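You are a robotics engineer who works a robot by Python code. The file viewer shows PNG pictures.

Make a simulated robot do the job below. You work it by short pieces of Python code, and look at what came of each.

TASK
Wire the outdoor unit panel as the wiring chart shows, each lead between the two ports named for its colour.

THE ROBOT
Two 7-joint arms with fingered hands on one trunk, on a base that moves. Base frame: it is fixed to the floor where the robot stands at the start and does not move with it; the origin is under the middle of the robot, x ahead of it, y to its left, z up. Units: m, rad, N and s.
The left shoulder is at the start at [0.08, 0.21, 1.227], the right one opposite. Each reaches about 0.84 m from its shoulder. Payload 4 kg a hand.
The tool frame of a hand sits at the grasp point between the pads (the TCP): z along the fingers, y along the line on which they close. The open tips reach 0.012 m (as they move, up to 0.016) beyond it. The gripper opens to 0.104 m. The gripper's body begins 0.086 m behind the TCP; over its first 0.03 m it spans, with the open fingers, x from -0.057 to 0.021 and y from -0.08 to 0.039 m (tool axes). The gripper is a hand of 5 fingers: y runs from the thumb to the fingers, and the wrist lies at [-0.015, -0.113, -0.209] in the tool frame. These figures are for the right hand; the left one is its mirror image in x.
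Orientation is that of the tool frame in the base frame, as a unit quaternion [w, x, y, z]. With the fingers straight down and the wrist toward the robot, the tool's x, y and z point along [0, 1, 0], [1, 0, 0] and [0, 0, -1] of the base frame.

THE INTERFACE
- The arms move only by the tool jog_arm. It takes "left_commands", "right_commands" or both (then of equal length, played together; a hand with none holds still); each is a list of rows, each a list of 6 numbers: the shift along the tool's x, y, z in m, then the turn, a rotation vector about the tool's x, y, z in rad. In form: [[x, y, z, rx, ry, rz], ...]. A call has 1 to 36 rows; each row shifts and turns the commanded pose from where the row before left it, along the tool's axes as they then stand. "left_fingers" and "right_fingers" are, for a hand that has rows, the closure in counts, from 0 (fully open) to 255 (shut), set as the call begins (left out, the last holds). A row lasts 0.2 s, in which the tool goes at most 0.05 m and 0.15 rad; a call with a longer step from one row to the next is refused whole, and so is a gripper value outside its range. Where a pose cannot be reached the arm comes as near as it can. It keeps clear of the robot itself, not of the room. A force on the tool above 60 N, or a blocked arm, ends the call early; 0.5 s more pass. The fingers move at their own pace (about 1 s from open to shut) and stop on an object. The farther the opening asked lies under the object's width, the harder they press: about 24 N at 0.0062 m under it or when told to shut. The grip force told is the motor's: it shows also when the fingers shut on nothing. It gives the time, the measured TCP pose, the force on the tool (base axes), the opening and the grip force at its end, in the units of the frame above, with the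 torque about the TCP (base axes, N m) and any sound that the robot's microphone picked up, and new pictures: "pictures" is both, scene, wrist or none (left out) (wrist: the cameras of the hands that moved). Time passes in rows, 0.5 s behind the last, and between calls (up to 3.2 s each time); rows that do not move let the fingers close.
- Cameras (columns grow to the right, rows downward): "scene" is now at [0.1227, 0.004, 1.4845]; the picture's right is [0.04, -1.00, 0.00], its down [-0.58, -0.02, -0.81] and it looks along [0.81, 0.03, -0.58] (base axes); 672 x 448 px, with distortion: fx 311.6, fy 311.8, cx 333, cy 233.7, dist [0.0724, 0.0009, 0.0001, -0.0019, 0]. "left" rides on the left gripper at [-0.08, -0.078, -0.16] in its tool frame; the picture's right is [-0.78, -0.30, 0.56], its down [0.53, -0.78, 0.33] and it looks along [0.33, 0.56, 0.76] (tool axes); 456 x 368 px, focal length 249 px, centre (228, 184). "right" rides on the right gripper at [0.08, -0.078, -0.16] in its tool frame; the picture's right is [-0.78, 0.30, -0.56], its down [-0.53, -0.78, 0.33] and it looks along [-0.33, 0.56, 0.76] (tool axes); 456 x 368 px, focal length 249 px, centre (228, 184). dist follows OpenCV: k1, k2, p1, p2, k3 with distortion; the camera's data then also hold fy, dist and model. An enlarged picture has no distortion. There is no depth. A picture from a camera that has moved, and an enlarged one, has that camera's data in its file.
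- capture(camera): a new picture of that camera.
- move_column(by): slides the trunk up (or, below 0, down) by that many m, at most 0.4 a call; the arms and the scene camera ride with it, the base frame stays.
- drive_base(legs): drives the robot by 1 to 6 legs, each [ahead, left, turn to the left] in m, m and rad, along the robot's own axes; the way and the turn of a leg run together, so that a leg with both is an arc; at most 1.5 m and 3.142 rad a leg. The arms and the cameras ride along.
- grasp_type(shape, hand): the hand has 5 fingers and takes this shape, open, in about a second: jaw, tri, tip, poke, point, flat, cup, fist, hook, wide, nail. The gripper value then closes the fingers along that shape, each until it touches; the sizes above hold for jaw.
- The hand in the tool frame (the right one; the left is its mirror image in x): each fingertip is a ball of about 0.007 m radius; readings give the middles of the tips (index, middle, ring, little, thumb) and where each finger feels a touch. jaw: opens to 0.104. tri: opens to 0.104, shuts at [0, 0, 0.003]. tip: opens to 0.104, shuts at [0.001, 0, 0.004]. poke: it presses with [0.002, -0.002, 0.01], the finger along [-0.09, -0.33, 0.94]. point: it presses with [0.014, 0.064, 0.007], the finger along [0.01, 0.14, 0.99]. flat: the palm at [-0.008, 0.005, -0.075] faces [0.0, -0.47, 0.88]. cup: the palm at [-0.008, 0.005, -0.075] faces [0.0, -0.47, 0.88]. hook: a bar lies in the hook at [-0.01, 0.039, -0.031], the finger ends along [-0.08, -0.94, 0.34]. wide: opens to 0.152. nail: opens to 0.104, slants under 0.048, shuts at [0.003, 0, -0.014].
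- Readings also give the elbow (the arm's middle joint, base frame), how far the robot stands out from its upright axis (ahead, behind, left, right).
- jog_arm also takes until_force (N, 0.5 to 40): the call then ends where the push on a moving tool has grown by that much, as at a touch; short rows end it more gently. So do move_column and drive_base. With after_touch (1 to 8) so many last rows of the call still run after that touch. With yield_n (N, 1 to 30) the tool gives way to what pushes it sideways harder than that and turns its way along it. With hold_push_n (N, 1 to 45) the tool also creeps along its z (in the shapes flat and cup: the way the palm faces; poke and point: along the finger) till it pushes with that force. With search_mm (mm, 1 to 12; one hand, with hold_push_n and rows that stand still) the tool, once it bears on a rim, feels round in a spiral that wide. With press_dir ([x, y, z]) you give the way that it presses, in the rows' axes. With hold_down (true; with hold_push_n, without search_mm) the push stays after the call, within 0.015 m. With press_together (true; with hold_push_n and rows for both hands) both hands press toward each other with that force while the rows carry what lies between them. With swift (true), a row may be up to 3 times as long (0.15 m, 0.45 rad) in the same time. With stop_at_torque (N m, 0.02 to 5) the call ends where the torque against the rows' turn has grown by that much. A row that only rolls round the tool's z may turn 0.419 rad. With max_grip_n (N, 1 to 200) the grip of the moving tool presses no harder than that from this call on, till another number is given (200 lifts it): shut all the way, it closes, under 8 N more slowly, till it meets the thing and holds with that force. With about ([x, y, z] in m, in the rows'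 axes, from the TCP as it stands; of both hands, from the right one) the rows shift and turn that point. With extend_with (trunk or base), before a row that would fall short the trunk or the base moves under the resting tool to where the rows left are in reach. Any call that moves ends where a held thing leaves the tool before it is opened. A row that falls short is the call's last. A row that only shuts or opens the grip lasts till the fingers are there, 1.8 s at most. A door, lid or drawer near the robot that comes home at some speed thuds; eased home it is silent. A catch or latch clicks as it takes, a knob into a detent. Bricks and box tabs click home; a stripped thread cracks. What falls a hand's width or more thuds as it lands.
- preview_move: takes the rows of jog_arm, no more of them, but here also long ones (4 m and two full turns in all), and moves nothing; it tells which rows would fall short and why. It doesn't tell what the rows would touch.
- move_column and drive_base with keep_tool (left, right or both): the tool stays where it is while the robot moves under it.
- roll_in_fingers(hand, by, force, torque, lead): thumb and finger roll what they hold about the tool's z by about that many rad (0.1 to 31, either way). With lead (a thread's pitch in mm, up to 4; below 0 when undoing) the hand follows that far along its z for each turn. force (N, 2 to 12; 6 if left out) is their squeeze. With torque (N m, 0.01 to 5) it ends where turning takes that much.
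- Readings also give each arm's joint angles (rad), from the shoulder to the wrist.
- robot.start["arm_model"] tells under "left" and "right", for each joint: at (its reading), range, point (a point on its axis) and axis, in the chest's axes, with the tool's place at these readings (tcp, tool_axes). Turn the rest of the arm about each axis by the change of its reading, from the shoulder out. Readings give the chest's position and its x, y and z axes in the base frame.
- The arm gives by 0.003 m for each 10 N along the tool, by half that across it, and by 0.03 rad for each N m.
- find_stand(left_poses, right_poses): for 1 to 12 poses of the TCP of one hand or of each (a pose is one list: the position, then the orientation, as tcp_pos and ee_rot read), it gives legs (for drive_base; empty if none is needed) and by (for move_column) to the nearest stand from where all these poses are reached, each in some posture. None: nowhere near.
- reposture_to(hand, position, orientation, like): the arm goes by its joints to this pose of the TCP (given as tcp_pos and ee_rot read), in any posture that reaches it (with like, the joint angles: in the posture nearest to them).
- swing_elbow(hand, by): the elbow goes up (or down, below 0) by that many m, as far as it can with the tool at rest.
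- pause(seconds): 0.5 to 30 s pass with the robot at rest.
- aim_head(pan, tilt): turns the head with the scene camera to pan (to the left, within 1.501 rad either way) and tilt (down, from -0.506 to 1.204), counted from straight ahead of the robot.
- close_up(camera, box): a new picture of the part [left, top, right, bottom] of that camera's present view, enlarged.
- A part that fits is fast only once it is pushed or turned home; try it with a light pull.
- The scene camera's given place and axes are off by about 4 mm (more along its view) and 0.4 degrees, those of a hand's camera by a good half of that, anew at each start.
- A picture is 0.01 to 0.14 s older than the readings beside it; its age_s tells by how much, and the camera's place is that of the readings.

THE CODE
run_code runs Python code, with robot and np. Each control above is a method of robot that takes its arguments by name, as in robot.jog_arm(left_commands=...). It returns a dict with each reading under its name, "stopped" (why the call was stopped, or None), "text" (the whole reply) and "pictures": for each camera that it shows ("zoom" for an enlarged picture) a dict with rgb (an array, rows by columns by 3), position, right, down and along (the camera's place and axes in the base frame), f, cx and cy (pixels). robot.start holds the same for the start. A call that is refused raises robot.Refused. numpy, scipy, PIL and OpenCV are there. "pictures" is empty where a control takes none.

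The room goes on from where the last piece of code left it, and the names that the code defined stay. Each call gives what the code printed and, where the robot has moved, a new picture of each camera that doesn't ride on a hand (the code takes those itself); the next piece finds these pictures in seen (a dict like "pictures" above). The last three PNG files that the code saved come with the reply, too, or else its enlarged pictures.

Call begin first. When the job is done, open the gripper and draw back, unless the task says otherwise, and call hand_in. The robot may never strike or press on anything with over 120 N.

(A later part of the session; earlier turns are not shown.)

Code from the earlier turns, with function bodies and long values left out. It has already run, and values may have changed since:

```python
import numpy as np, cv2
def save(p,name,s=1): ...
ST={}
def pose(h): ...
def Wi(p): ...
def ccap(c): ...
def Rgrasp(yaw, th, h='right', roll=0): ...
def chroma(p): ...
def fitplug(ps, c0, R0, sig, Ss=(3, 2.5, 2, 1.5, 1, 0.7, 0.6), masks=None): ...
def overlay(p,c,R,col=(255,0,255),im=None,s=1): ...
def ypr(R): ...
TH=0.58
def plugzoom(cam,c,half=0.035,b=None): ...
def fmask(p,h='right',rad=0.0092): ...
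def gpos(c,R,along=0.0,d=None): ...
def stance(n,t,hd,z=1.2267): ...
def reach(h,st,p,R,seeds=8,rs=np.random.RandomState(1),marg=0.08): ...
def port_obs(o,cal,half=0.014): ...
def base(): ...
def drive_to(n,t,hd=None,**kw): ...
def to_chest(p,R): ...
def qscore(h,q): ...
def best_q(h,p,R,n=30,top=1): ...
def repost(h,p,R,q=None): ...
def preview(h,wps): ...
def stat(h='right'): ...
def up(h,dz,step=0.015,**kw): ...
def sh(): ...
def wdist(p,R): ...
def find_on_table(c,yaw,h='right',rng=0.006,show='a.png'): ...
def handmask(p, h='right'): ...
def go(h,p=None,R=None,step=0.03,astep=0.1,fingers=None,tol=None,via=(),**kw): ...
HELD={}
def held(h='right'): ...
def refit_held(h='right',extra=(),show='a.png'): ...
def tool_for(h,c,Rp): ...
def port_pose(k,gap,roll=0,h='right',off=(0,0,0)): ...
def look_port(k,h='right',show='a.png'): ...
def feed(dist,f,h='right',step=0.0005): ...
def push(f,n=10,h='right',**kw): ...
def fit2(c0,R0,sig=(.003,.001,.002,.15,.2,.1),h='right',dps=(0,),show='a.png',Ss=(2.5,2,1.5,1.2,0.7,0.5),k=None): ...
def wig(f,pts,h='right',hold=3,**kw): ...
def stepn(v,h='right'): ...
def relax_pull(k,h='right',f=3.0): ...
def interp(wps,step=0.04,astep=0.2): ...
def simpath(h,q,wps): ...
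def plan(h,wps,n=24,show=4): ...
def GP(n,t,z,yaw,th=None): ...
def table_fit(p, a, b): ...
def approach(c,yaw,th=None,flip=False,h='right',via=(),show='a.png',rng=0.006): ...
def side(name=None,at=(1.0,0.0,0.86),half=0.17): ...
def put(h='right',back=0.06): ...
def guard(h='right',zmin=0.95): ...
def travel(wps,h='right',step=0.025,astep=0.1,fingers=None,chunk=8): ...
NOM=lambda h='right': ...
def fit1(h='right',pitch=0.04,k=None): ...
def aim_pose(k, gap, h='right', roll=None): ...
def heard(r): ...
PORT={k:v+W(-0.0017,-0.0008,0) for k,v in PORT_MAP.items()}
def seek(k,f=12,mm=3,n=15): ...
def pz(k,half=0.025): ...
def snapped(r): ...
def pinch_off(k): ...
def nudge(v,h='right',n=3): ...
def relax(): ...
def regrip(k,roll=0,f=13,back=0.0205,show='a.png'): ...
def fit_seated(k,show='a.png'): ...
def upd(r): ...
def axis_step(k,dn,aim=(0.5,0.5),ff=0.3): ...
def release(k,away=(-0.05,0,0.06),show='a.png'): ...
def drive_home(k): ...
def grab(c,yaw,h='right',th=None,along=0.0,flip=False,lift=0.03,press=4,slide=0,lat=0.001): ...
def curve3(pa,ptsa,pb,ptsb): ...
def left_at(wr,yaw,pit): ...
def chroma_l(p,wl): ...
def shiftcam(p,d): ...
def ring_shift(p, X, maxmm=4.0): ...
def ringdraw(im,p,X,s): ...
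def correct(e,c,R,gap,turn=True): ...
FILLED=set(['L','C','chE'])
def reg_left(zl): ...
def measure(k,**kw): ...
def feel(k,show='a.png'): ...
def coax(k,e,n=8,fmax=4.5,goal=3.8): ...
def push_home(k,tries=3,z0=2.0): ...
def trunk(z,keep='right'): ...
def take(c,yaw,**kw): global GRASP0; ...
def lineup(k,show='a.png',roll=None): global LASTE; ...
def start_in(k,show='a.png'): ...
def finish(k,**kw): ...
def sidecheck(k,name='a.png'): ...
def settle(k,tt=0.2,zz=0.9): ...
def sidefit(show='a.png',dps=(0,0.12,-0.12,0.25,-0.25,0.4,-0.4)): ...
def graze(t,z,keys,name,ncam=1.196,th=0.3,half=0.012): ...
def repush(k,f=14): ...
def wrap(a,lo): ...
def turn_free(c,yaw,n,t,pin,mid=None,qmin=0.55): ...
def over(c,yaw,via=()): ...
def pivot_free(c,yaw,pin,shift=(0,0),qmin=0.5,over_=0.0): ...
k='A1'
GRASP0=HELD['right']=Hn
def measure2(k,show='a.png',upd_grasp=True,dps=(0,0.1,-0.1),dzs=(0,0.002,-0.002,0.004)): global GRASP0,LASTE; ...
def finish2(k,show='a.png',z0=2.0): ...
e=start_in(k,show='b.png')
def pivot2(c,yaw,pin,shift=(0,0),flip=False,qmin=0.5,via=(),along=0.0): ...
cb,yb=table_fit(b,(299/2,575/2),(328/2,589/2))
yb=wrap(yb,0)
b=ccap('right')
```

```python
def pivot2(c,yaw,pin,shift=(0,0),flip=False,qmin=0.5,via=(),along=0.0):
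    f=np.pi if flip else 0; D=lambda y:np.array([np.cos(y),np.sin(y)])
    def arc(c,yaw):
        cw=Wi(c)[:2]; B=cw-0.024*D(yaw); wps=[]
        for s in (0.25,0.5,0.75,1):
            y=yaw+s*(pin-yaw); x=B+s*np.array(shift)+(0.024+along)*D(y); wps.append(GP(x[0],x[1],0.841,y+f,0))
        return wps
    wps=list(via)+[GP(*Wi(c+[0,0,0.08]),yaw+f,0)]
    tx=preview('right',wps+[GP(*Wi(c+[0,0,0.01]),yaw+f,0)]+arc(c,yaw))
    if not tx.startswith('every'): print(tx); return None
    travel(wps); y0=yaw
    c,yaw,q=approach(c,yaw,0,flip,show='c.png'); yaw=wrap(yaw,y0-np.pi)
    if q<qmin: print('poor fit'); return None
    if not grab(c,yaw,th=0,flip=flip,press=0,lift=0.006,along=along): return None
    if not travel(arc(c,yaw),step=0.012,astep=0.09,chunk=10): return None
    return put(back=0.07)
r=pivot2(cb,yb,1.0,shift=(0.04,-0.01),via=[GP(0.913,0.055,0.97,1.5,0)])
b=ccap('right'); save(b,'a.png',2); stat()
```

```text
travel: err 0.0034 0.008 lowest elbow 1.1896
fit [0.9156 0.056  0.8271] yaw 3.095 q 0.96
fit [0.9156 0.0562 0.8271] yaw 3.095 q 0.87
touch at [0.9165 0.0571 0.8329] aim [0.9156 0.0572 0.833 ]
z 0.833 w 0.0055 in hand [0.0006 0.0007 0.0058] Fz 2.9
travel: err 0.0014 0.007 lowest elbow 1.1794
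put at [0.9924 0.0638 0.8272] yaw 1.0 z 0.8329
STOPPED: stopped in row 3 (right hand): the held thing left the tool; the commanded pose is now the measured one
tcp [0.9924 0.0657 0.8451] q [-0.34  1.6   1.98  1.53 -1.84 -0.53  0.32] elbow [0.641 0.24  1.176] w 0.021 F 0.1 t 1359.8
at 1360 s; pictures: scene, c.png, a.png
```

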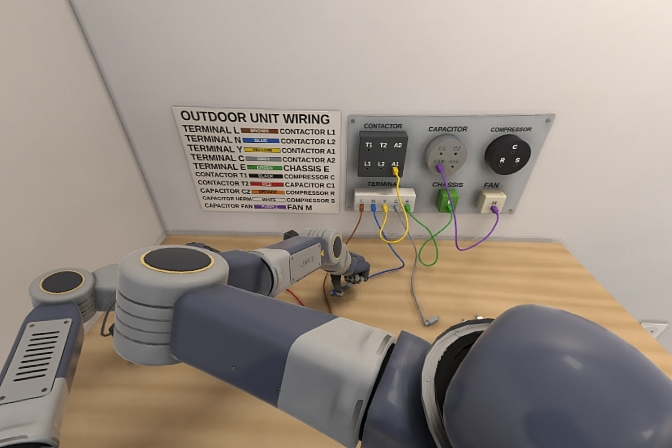

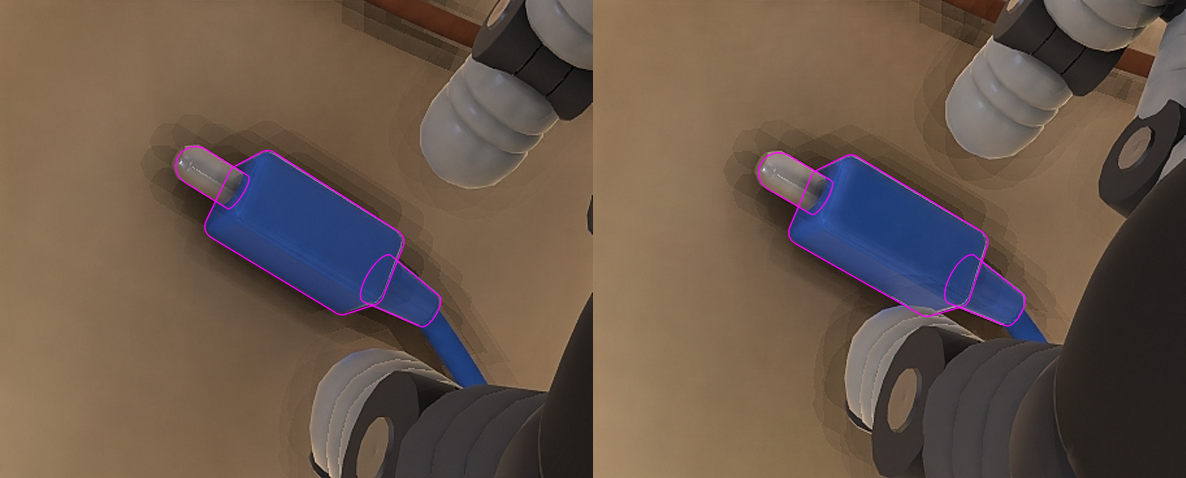

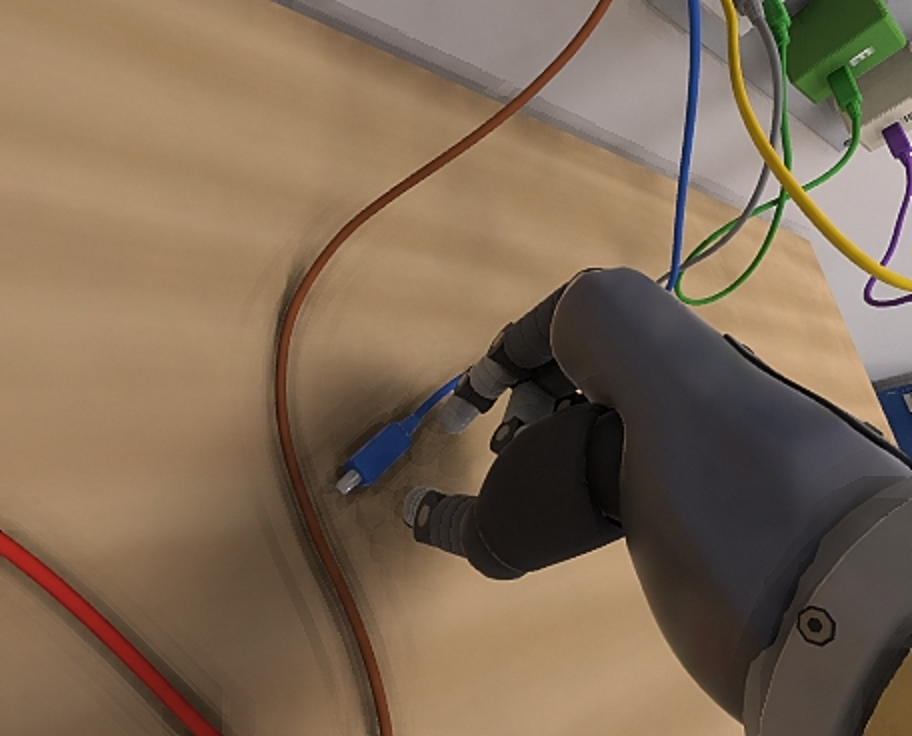

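```python
go('right',pose('right')[0]+[0,0,0.06],step=0.012)
b=ccap('right'); save(b,'a.png',2)
cb,yb=table_fit(ccap('right'),0,0) if False else (None,None)
for y_ in (1.9,2.1,2.3):
    print(y_,preview('right',[GP(1.0,0.085,0.92,y_),GP(1.0,0.085,0.833,y_)])[:200])
```

```text
1.9 every row is in reach
right fingertips at the last pose, as now bent (base frame): [[0.986, 0.271, 0.83], [0.984, 0.228, 0.869], [0.989, 0.211, 0.866], [0.995, 0.2, 0.866], [0.952, 0.25, 0.829]]
2.1 every row is in reach
right fingertips at the last pose, as now bent (base frame): [[0.984, 0.274, 0.83], [0.99, 0.231, 0.869], [0.999, 0.216, 0.866], [1.006, 0.206, 0.866], [0.954, 0.247, 0.829]]
2.3 every row is in reach
right fingertips at the last pose, as now bent (base frame): [[0.981, 0.276, 0.83], [0.995, 0.236, 0.869], [1.006, 0.223, 0.866], [1.016, 0.214, 0.865], [0.957, 0.244, 0.829]]
at 1362 s; pictures: scene, a.png
```

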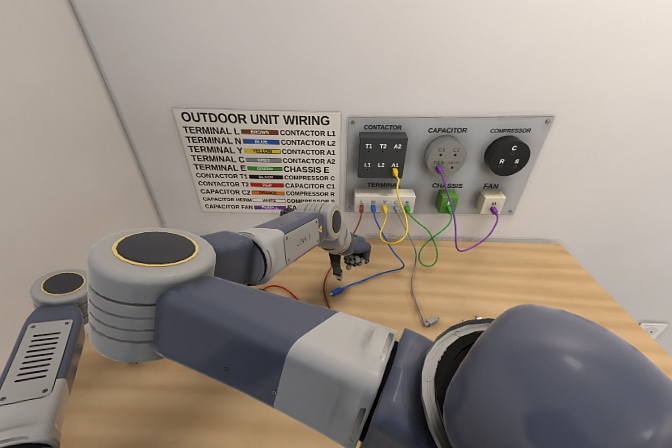

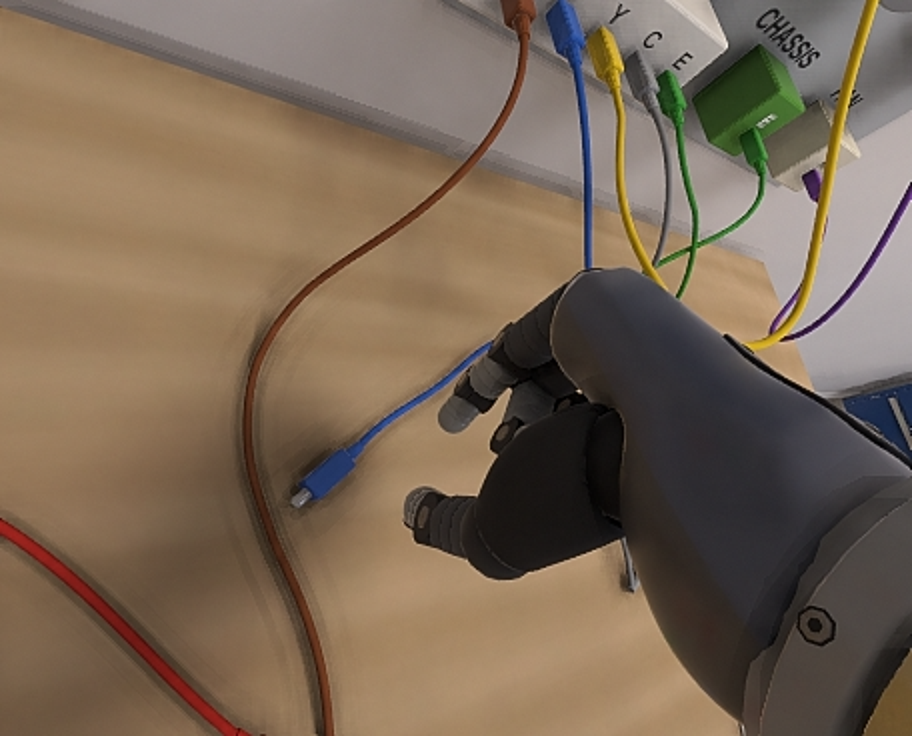

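```python
cb,yb=table_fit(b,(328/2,475/2),(292/2,503/2))
wps=[GP(*Wi(cb+[0,0,0.07]),yb,0.3)]
travel(wps)
R_=Rgrasp(yb,TH); g=gpos(cb,R_); go('right',g+[0,0,0.05],R_,fingers=195)
def approach2(c,yaw,show='a.png'):
    R=Rgrasp(yaw,TH); g=gpos(c,R)
    go('right',g+[0,0,0.035]-0.012*R[:,1],R,fingers=195)
    c1,y1,q1,im1=find_on_table(c,yaw,'right',rng=0.006,show=None)
    R=Rgrasp(y1,TH); g=gpos(c1,R)
    go('right',g+[0,0,0.015]-0.002*R[:,1],R,step=0.01)
    c2,y2,q2,im2=find_on_table(c1,y1,'right',rng=0.002,show=None)
    if show: save(np.concatenate([im1,im2],1),show)
    return c2,y2,q2
c,yaw,q=approach2(cb,yb); stat()
bl=ccap('left'); save(bl,'b.png',1.5)
```

```text
[1.     0.0849 0.8272] 2.12
travel: err 0.0025 0.005 lowest elbow 1.2338
fit [0.9998 0.0839 0.8272] yaw 2.173 q 0.89
fit [1.0001 0.0843 0.8272] yaw 2.171 q 0.61
tcp [1.0004 0.0823 0.8485] q [ 0.39  1.59  2.17  1.18 -1.07 -1.46 -1.39] elbow [0.797 0.092 1.173] w 0.0217 F 0.1 t 1367.9
at 1368 s; pictures: scene, a.png, b.png
```

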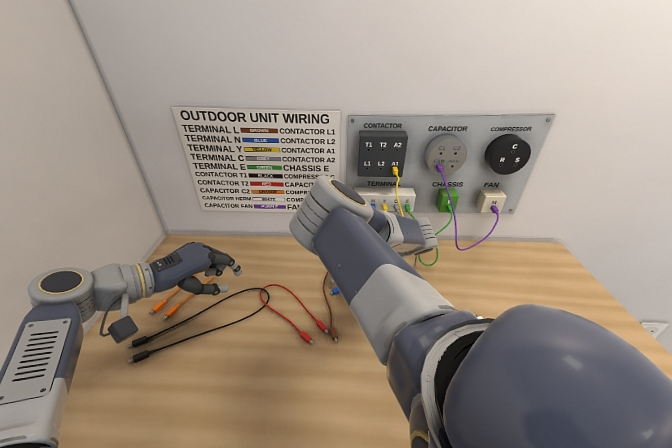

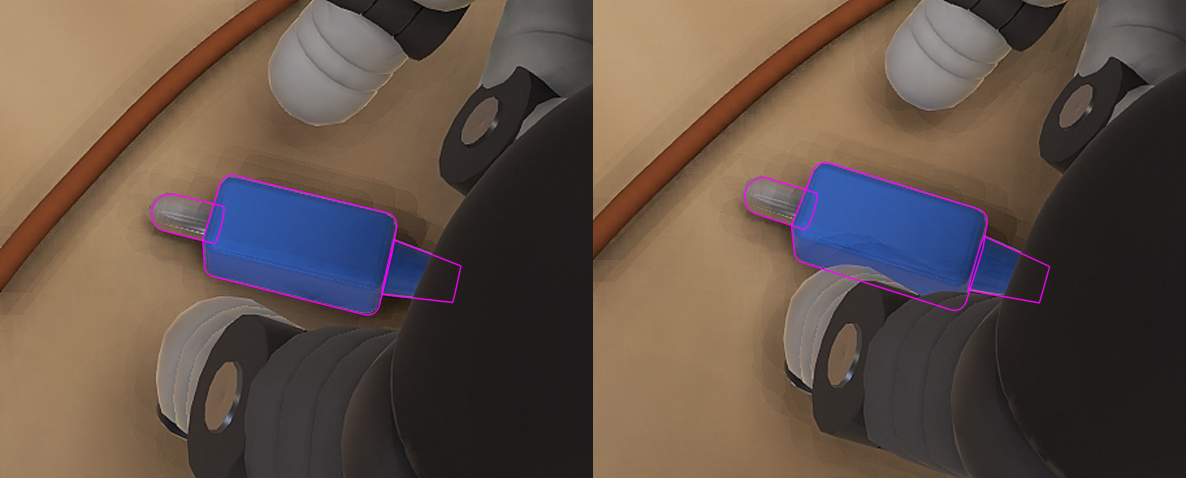

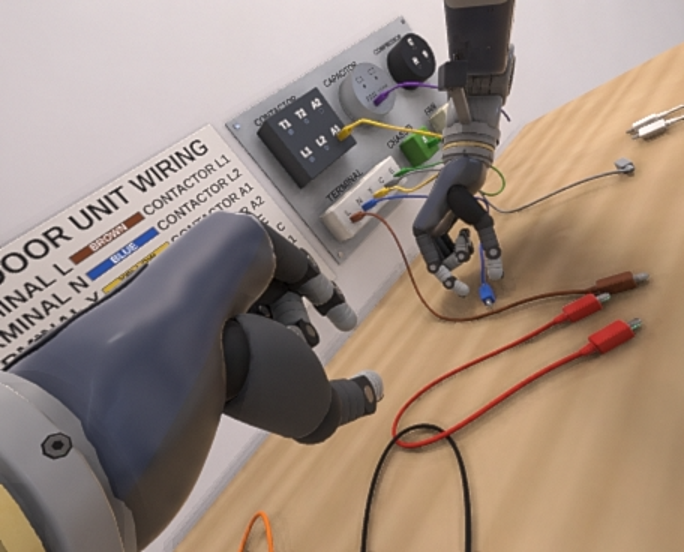

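```python
def lineup2(k,show='a.png'):
    HELD['right']=GRASP0
    go('right',*aim_pose(k,0.012),step=0.01)
    e,c,R=measure2(k,show=None); correct(e,c,R,0.0045)
    for it in range(3):
        e,c,R=measure2(k,show=show,dzs=(0,0.002,-0.002))
        if np.hypot(e[1],e[2]-0.4)<1.2 and np.abs(ypr(R)[:2]).max()<0.06: break
        if it<2: correct((e-[0,0,0.4])*[1,0.8,0.7],c,R,0.004,turn=np.abs(ypr(R)[:2]).max()>0.05)
    print('pinch',pinch_off(k).round(1)); return e
k='L2'
ok=take(c,yaw,lift=0.02)
if ok:
    ok=travel([GP(0.97,0.07,0.90,1.5),GP(0.98,0.03,0.98,0.6),GP(1.02,0.0,1.04,0.1)],step=0.012,astep=0.07)
    trunk(1.2,keep='both')
    ok=ok and travel([GP(1.10,-0.02,1.10,0),aim_pose(k,0.04)],step=0.012,astep=0.07); stat()
    if ok: e=lineup2(k)
    bl=ccap('left'); save(bl,'b.png',1.5)
```

```text
touch at [1.0051 0.08   0.8321] aim [1.0037 0.0807 0.833 ]
z 0.8312 w 0.004 in hand [ 0.0039 -0.0022  0.0074] Fz 3.9
travel: err 0.001 0.004 lowest elbow 1.1654
chest z 1.1992 left z 0.9676
travel: err 0.0039 0.006 lowest elbow 1.1943
tcp [ 1.1331 -0.0263  1.0762] q [-0.    1.56  1.38  1.06 -2.02 -1.08  1.59] elbow [0.723 0.19  1.194] w 0.0047 F 10.4 t 1389.2
held [ 6.2 -3.   8. ] tip-hole [-8.1  4.3  4.3] ypr [ 0.229  0.181 -0.152] q 0.43 left reg [-0.7 -1.2] 3
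held [ 6.3 -3.4  6.6] tip-hole [-8.2  3.9  3.6] ypr [ 0.188  0.093 -0.137] q 0.44 left reg [-0.7 -1.2] 3
held [ 6.4 -3.6  6.5] tip-hole [-8.3  4.1  4. ] ypr [ 0.195  0.106 -0.134] q 0.47 left reg [-0.7 -1.2] 3
held [ 7.4 -3.8  6.9] tip-hole [-3.7 -0.3  2. ] ypr [ 0.015  0.088 -0.162] q 0.4 left reg [-0.5 -0.8] 2
held [ 7.2 -3.6  7.3] tip-hole [-3.6 -0.8  0.7] ypr [-0.002  0.049 -0.154] q 0.4 left reg [-0.5 -0.8] 2
held [ 7.2 -3.6  7.3] tip-hole [-3.7 -0.9  0.5] ypr [-0.004  0.045 -0.153] q 0.41 left reg [-0.5 -0.8] 2
pinch [-28.    1.7   1.1]
at 1392 s; pictures: scene, a.png, b.png
```

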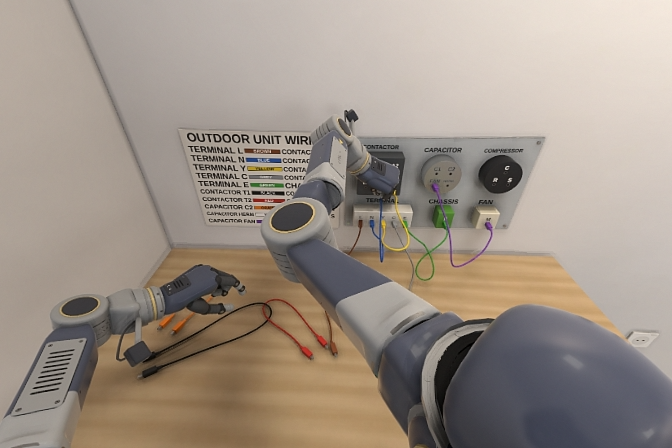

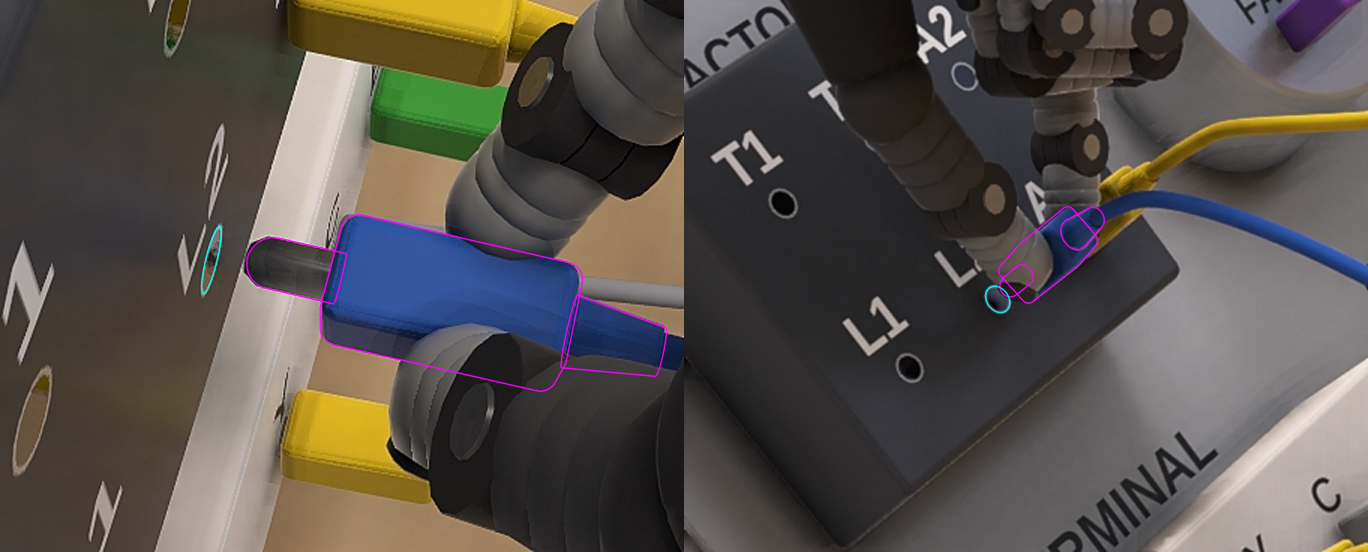

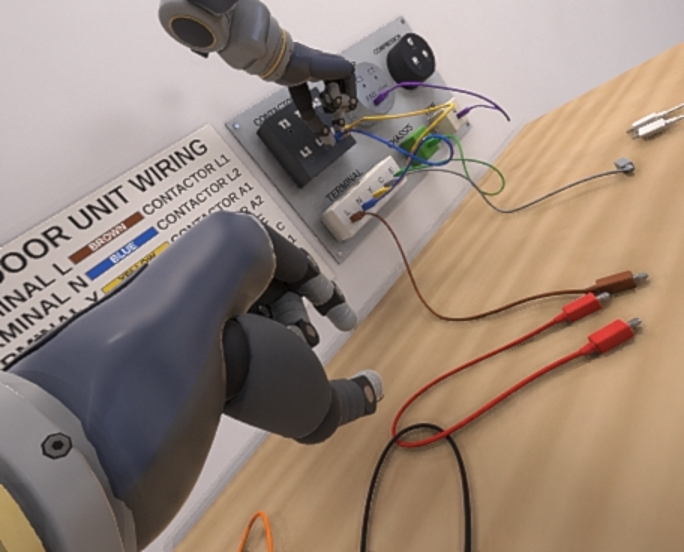

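```python
nudge((0,0.0004,0.0008))
e=start_in(k,show='b.png')
if e[0]>1.6: finish2(k)
```

```text
first touch: tip by arm [4.6 0.5 3.1] F [ 0.6  0.3 -0.8] pinch [-24.3   1.6   2.7]
held [ 4.8 -3.5  6.5] tip-hole [1.5 1.1 2.9] yaw,pitch [-0.038  0.052] q 0.56 ring [1.4 0.7 0. ] 0.43 left [-0.5 -1. ] 2 g 17.9
held [ 4.8 -3.5  6.5] tip-hole [1.5 1.2 2.9] yaw,pitch [-0.038  0.052] q 0.56 ring [1.3 0.6 0. ] 0.42 left [-0.5 -0.9] 2 g 17.9
at 1398 s; pictures: scene, b.png
```

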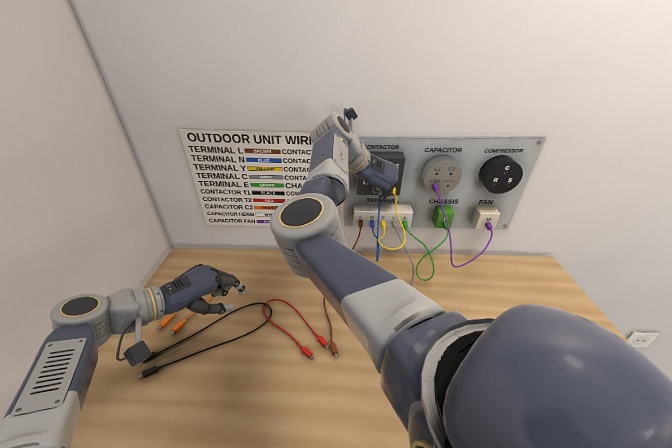

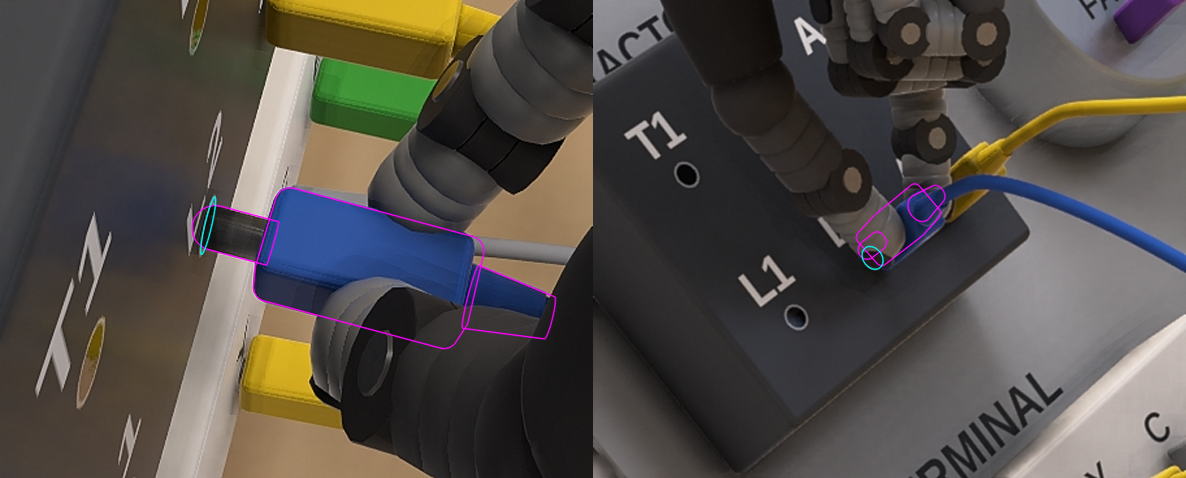

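```python
ee=coax(k,np.array([2.,0,0]),n=4,goal=4.0); finish2(k,z0=2.7)
```

```text
tip [ 3.1 -0.9 -0.2] F [-2.   1.9  0. ] g 24.0
  tip [ 3.3 -0.4  0. ] F [-3.3  1.1  0.1] g 24.1
  tip [ 2.8  1.2 -2. ] F [-3.6  0.8 -0.4] g 24.0
  tip [ 2.9  2.  -1.9] F [-4.9  0.6  0.5] g 23.9
moved [ 4.715  -1.4624  2.3   ] F [-10.7878   1.0362   1.1   ] [-9.8134  0.6364  0.76  ] w 0.0033 23.7
  pinch [-18.6   2.8   2.4]
moved [ 1.0479 -1.5106  0.4   ] F [-8.9726  1.5209  0.6   ] [-10.1816   1.2416   0.86  ] w 0.0032 23.8
  pinch [-17.5   1.3   2.8]
>> 1409.2 heard: snap
moved [ 2.1921 -0.8029 -1.4   ] F [-11.2714   1.7334   2.2   ] [-10.9094   1.9931   1.87  ] w 0.0032 23.7
['heard: snap']
  pinch [-15.3   0.5   1.4]
moved [ 0.1968 -0.0356  0.1   ] F [-12.6763   2.3939   1.9   ] [-12.3198   2.7359   1.17  ] w 0.0027 23.4
  settle pinch [-15.1   0.5   1.5]
off target right 0.0034 0
L2 snap True
at 1417 s; pictures: scene, a.png
```

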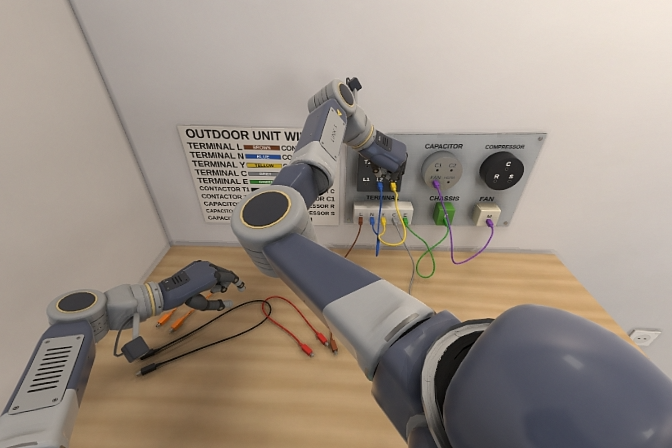

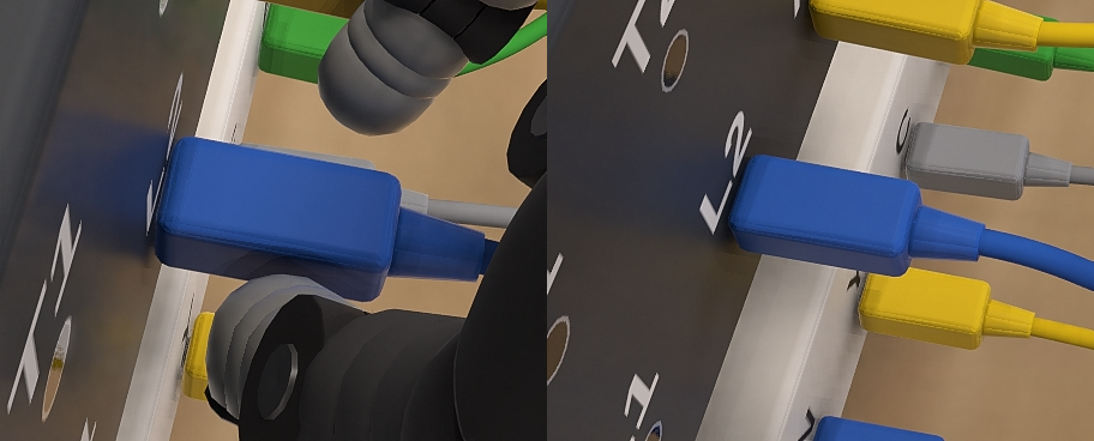

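```python
travel([GP(1.0,0.02,1.13,0.2,0.4),GP(0.90,0.05,1.0,1.5,0.2)]); stat()
b=ccap('right'); save(b,'a.png',2)
for y_ in (3.44,3.0):
    wps=[GP(0.87,0.088,0.95,2.4,0.3),GP(0.87,0.088,0.90,y_,0.3),GP(0.87,0.088,0.88,y_),GP(0.87,0.088,0.833,y_)]
    print(y_,preview('right',wps)[:300]); p_,R_=wps[-1]; print('wrist',Wi(p_+R_@[-0.015,-0.113,-0.209]))
```

```text
travel: err 0.0016 0.003 lowest elbow 1.2378
tcp [0.9002 0.0496 1.0015] q [-0.41  1.82  1.7   2.12 -1.05 -1.09 -1.01] elbow [0.617 0.239 1.278] w 0.0184 F 0.0 t 1423.0
3.44 every row is in reach
right fingertips at the last pose, as now bent (base frame): [[0.831, 0.256, 0.829], [0.872, 0.255, 0.867], [0.89, 0.259, 0.865], [0.901, 0.264, 0.865], [0.848, 0.225, 0.83]]
wrist [1.0247 0.0174 0.9996]
3.0 every row is in reach
right fingertips at the last pose, as now bent (base frame): [[0.838, 0.259, 0.829], [0.874, 0.24, 0.867], [0.893, 0.237, 0.865], [0.905, 0.236, 0.864], [0.84, 0.224, 0.83]]
wrist [ 0.9799 -0.0418  0.9996]
at 1423 s; pictures: scene, a.png
```

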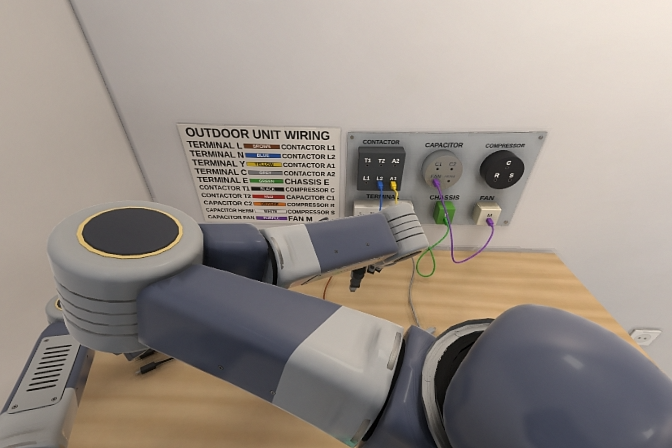

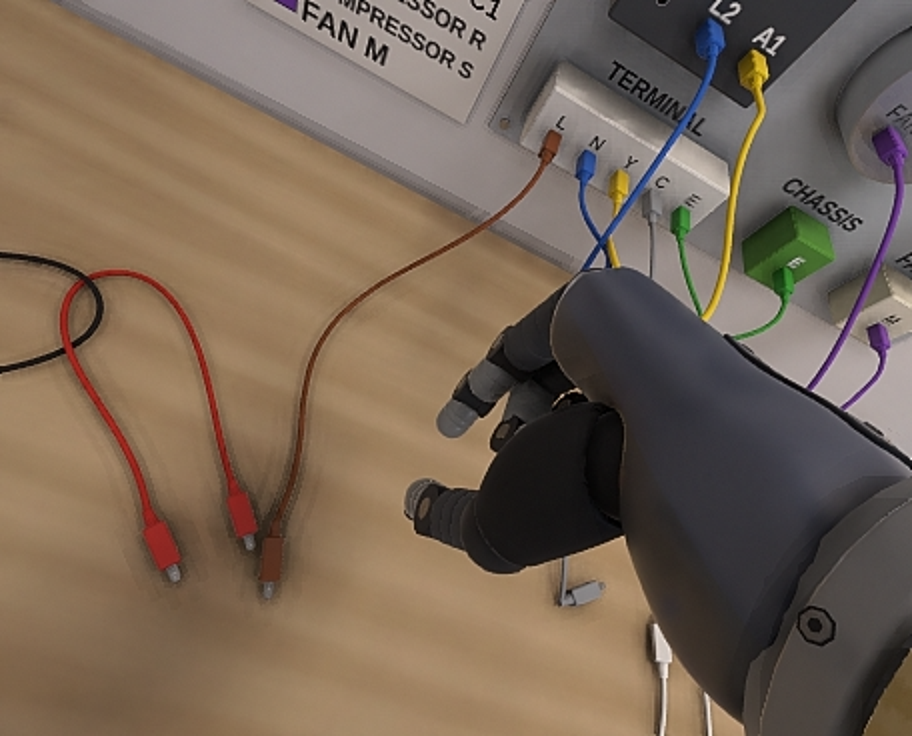

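```python
cbr,ybr=table_fit(b,(271/2,559/2),(268/2,598/2)); ybr=wrap(ybr,0)
wps=[GP(0.86,0.088,0.95,2.4,0.3),GP(0.85,0.088,0.90,ybr,0.3),GP(*Wi(cbr+[0,0,0.05]),ybr)]
ok=travel(wps,step=0.015,astep=0.08); stat()
if ok: c,yaw,q=approach2(cbr,ybr); stat(); print(Wi(ST['right_wrist_force']))
bl=ccap('left'); save(bl,'b.png',1.5)
```

```text
[0.87   0.089  0.8272] -2.79
travel: err 0.0014 0.008 lowest elbow 1.1802
tcp [0.8702 0.0903 0.8777] q [ 0.26  1.47  2.08  0.86 -1.62 -1.93 -2.05] elbow [0.777 0.123 1.18 ] w 0.0184 F 0.0 t 1431.0
fit [0.8696 0.0901 0.8271] yaw -2.828 q 0.65
off target right 0.0032 0.007
fit [0.8704 0.089  0.8271] yaw -2.83 q 0.62
tcp [0.8704 0.0866 0.8465] q [ 0.3   1.4   2.09  0.81 -1.57 -1.88 -2.02] elbow [0.779 0.115 1.16 ] w 0.0218 F 0.1 t 1432.8
[ 0.2418 -0.3486  0.3   ]
at 1433 s; pictures: scene, a.png, b.png
```

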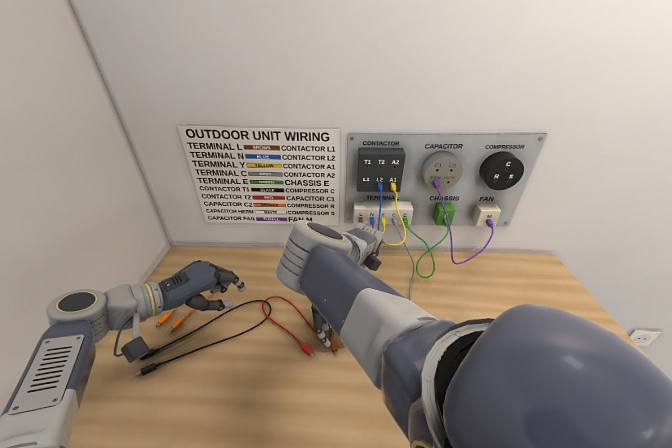

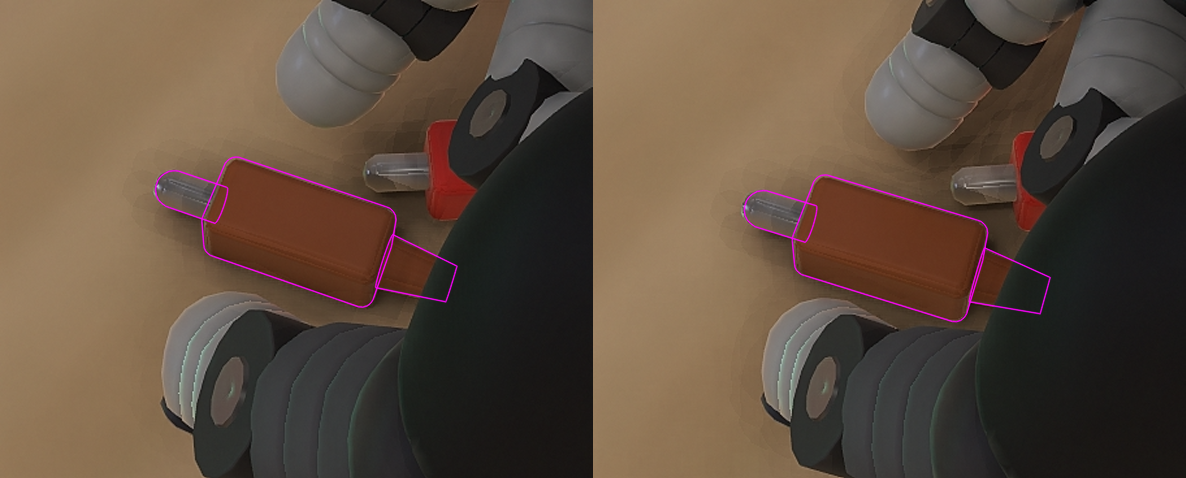

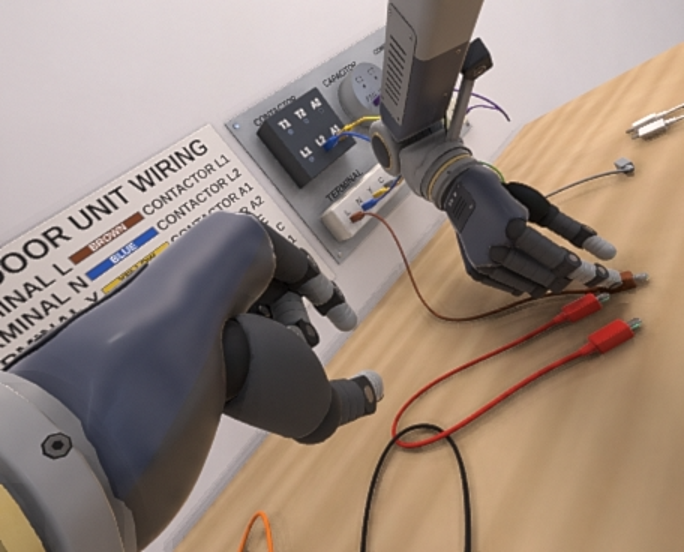

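```python
k='L1'
ok=take(c,yaw,lift=0.02,slide=0.008)
if ok:
    a=plugzoom('right',held('right')[0],0.04)['rgb']
    ok=travel([GP(0.89,0.10,0.89,2.7),GP(0.93,0.11,0.93,1.9),GP(0.97,0.09,0.99,1.0),GP(1.02,0.04,1.05,0.2)],step=0.012,astep=0.07)
    save(np.concatenate([a,plugzoom('right',held('right')[0],0.04)['rgb']],1),'c.png')
    ok=ok and travel([GP(1.09,0.012,1.10,0),aim_pose(k,0.04)],step=0.012,astep=0.07); stat()
    if ok: e=lineup2(k)
    bl=ccap('left'); save(bl,'b.png',1.5)
```

```text
touch at [0.8754 0.0923 0.8331] aim [0.8749 0.0915 0.833 ]
z 0.8317 w 0.0074 in hand [0.0026 0.0003 0.0072] Fz 4.1
travel: err 0.0027 0.012 lowest elbow 1.2037
travel: err 0.004 0.007 lowest elbow 1.1997
tcp [1.1348 0.0119 1.0782] q [-0.04  1.57  1.38  1.   -2.08 -1.13  1.7 ] elbow [0.717 0.194 1.2  ] w 0.0071 F 10.5 t 1458.8
held [3.7 0.7 7.3] tip-hole [-10.9  -2.2   1.8] ypr [ 0.002  0.065 -0.055] q 0.41 left reg [-0.7 -0.8] 2
held [3.7 0.7 7.3] tip-hole [-10.9  -2.2   1.7] ypr [ 0.001  0.063 -0.062] q 0.42 left reg [-0.7 -0.8] 2
held [3.8 1.5 7.6] tip-hole [-10.7  -1.9   1.5] ypr [ 0.048  0.065 -0.03 ] q 0.43 left reg [-0.7 -0.8] 2
held [2.7 0.9 6.8] tip-hole [-4.7  0.7  1.9] ypr [-0.051  0.06  -0.081] q 0.45 left reg [0. 0.] 0
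held [2.8 0.9 6.8] tip-hole [-4.6  0.7  1.9] ypr [-0.052  0.061 -0.082] q 0.47 left reg [0. 0.] 0
held [2.8 0.9 6.8] tip-hole [-4.6  0.7  2. ] ypr [-0.052  0.064 -0.08 ] q 0.47 left reg [0. 0.] 0
held [ 3.2 -0.5  6.9] tip-hole [-6.6  2.8  1.8] ypr [ 0.017  0.028 -0.123] q 0.44 left reg [0. 0.] 0
held [ 3.5 -0.9  6.1] tip-hole [-6.8  2.6  1.2] ypr [-0.012 -0.035 -0.098] q 0.44 left reg [0. 0.] 0
held [ 3.2 -0.4  7. ] tip-hole [-6.6  2.7  1.6] ypr [ 0.015  0.023 -0.125] q 0.45 left reg [0. 0.] 0
held [ 3.  -0.3  6.2] tip-hole [-3.1 -0.7 -0.2] ypr [-0.019 -0.035 -0.141] q 0.43 left reg [0. 0.] 0
held [ 3.  -0.3  6.2] tip-hole [-3.1 -0.9 -0.8] ypr [-0.031 -0.06  -0.099] q 0.43 left reg [0. 0.] 0
held [ 3.  -0.3  6.2] tip-hole [-3.1 -0.7 -0.2] ypr [-0.019 -0.035 -0.142] q 0.44 left reg [0. 0.] 0
pinch [-25.4  -2.5   2.7]
at 1463 s; pictures: scene, c.png, a.png, b.png
```

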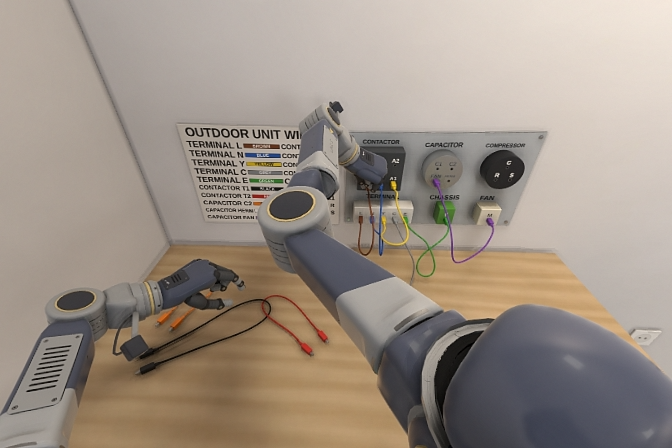

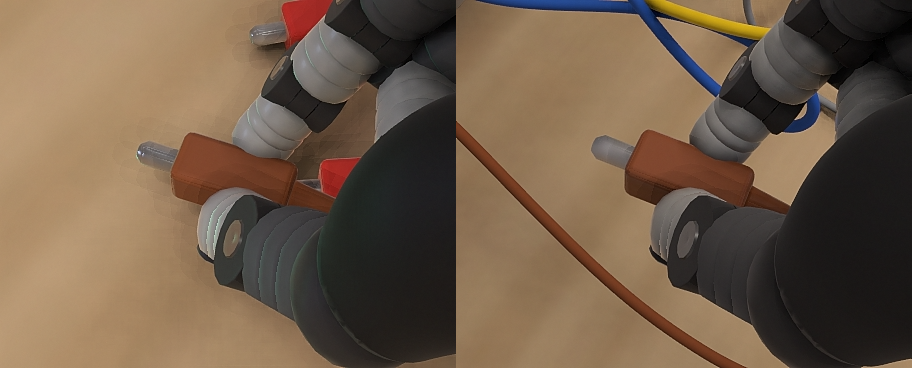

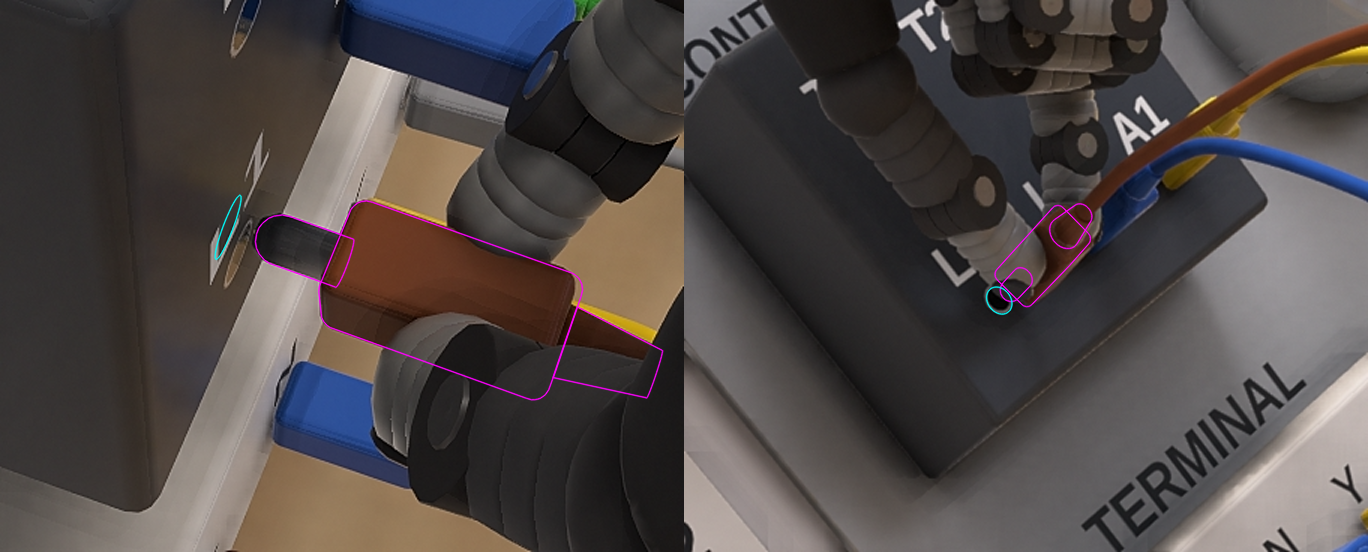

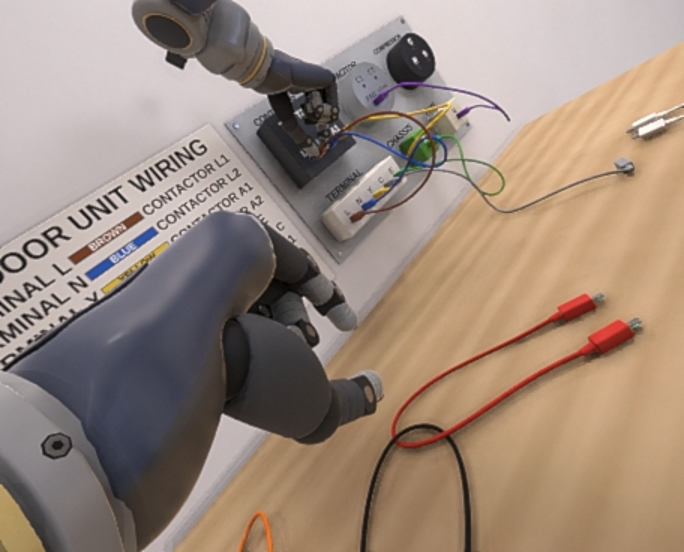

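```python
_ring_shift0=ring_shift
def ring_shift(p,X,maxmm=3.0): return _ring_shift0(p,X,min(maxmm,RINGMAX))
RINGMAX=1.7
nudge((-0.001,0.0038,0)); e,c,R=measure2(k,dzs=(0,0.002,-0.002)); print(pinch_off(k))
```

```text
held [ 4.5 -0.1  5. ] tip-hole [-2.8  0.3 -0.2] ypr [-0.017 -0.033 -0.14 ] q 0.4 left reg [0. 0.] 0
held [4.1 0.5 6.3] tip-hole [-2.6 -0.4 -1.8] ypr [-0.023 -0.042 -0.079] q 0.41 left reg [0. 0.] 0
held [4.5 0.  5. ] tip-hole [-2.8  0.4 -0.2] ypr [-0.007 -0.032 -0.138] q 0.41 left reg [0. 0.] 0
[-26.5229   0.9689   0.9329]
at 1464 s; pictures: scene, a.png
```

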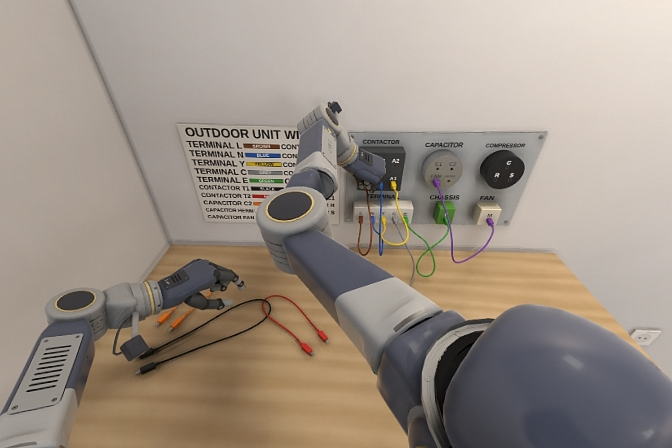

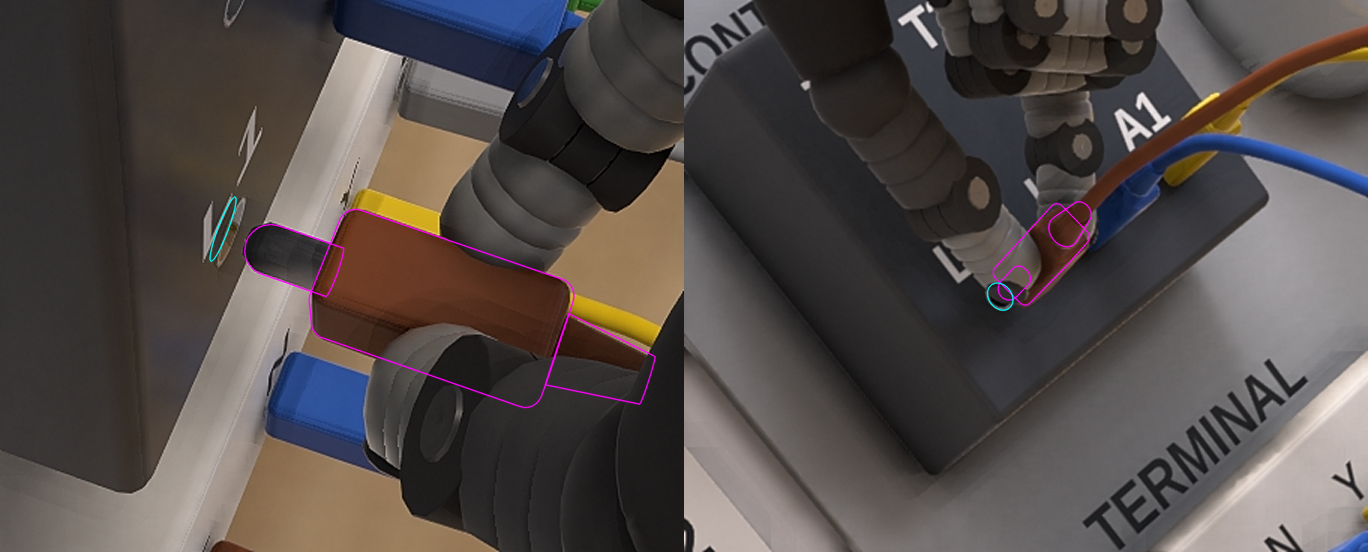

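```python
nudge((0,0,0.0013))
e=start_in(k,show='b.png')
if e[0]>1.6: finish2(k)
```

```text
first touch: tip by arm [1.1 1.4 3. ] F [-0.5  0.3  0.6] pinch [-22.    1.3   4.2]
held [3.2 0.6 4.3] tip-hole [1.2 1.4 3. ] yaw,pitch [ 0.005 -0.034] q 0.49 ring [0.1 0.  0. ] 0.46 left [0. 0.] 0 g 16.9
  tip [1.5 1.6 1.9] F [-1.  -0.2 -0.2] g 11.0
  tip [1.9 2.  3. ] F [-2.6 -0.9 -0.1] g 23.8
  tip [2.1 2.  3.3] F [-3.2 -0.7  0.4] g 23.3
  tip [2.6 1.5 3.9] F [-3.6  0.   0.3] g 24.0
  tip [2.8 1.3 4.1] F [-3.9  0.1  0.1] g 24.2
  tip [3.5 1.7 3. ] F [-5.1  0.4  0.6] g 23.5
  tip [3.5 1.7 3. ] F [-5.1  0.1  0.7] g 23.8
held [ 2.8 -1.5  4.4] tip-hole [2.5 1.5 2.9] yaw,pitch [-0.012 -0.031] q 0.44 ring [0.8 1.9 0. ] 0.47 left [0. 0.] 0 g 23.8
moved [1.5828 0.3235 0.2   ] F [-9.5514 -1.1182  1.    ] [-9.5774 -1.0932  1.83  ] w 0.006 23.6
  pinch [-19.1   2.2   4. ]
>> 1479.7 heard: snap
moved [ 3.1406 -1.1776 -2.4   ] F [-9.5431 -0.51    1.6   ] [-8.9557 -1.1954  2.92  ] w 0.0061 24.0
['heard: snap']
  pinch [-16.2   0.7   2.1]
moved [ 1.8791 -0.8479 -0.1   ] F [-11.7257  -0.2169   4.2   ] [-11.7517  -1.1471   4.38  ] w 0.0061 23.8
  settle pinch [-14.5  -0.2   1.6]
off target right 0.0039 0
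L1 snap True
at 1488 s; pictures: scene, b.png, a.png
```

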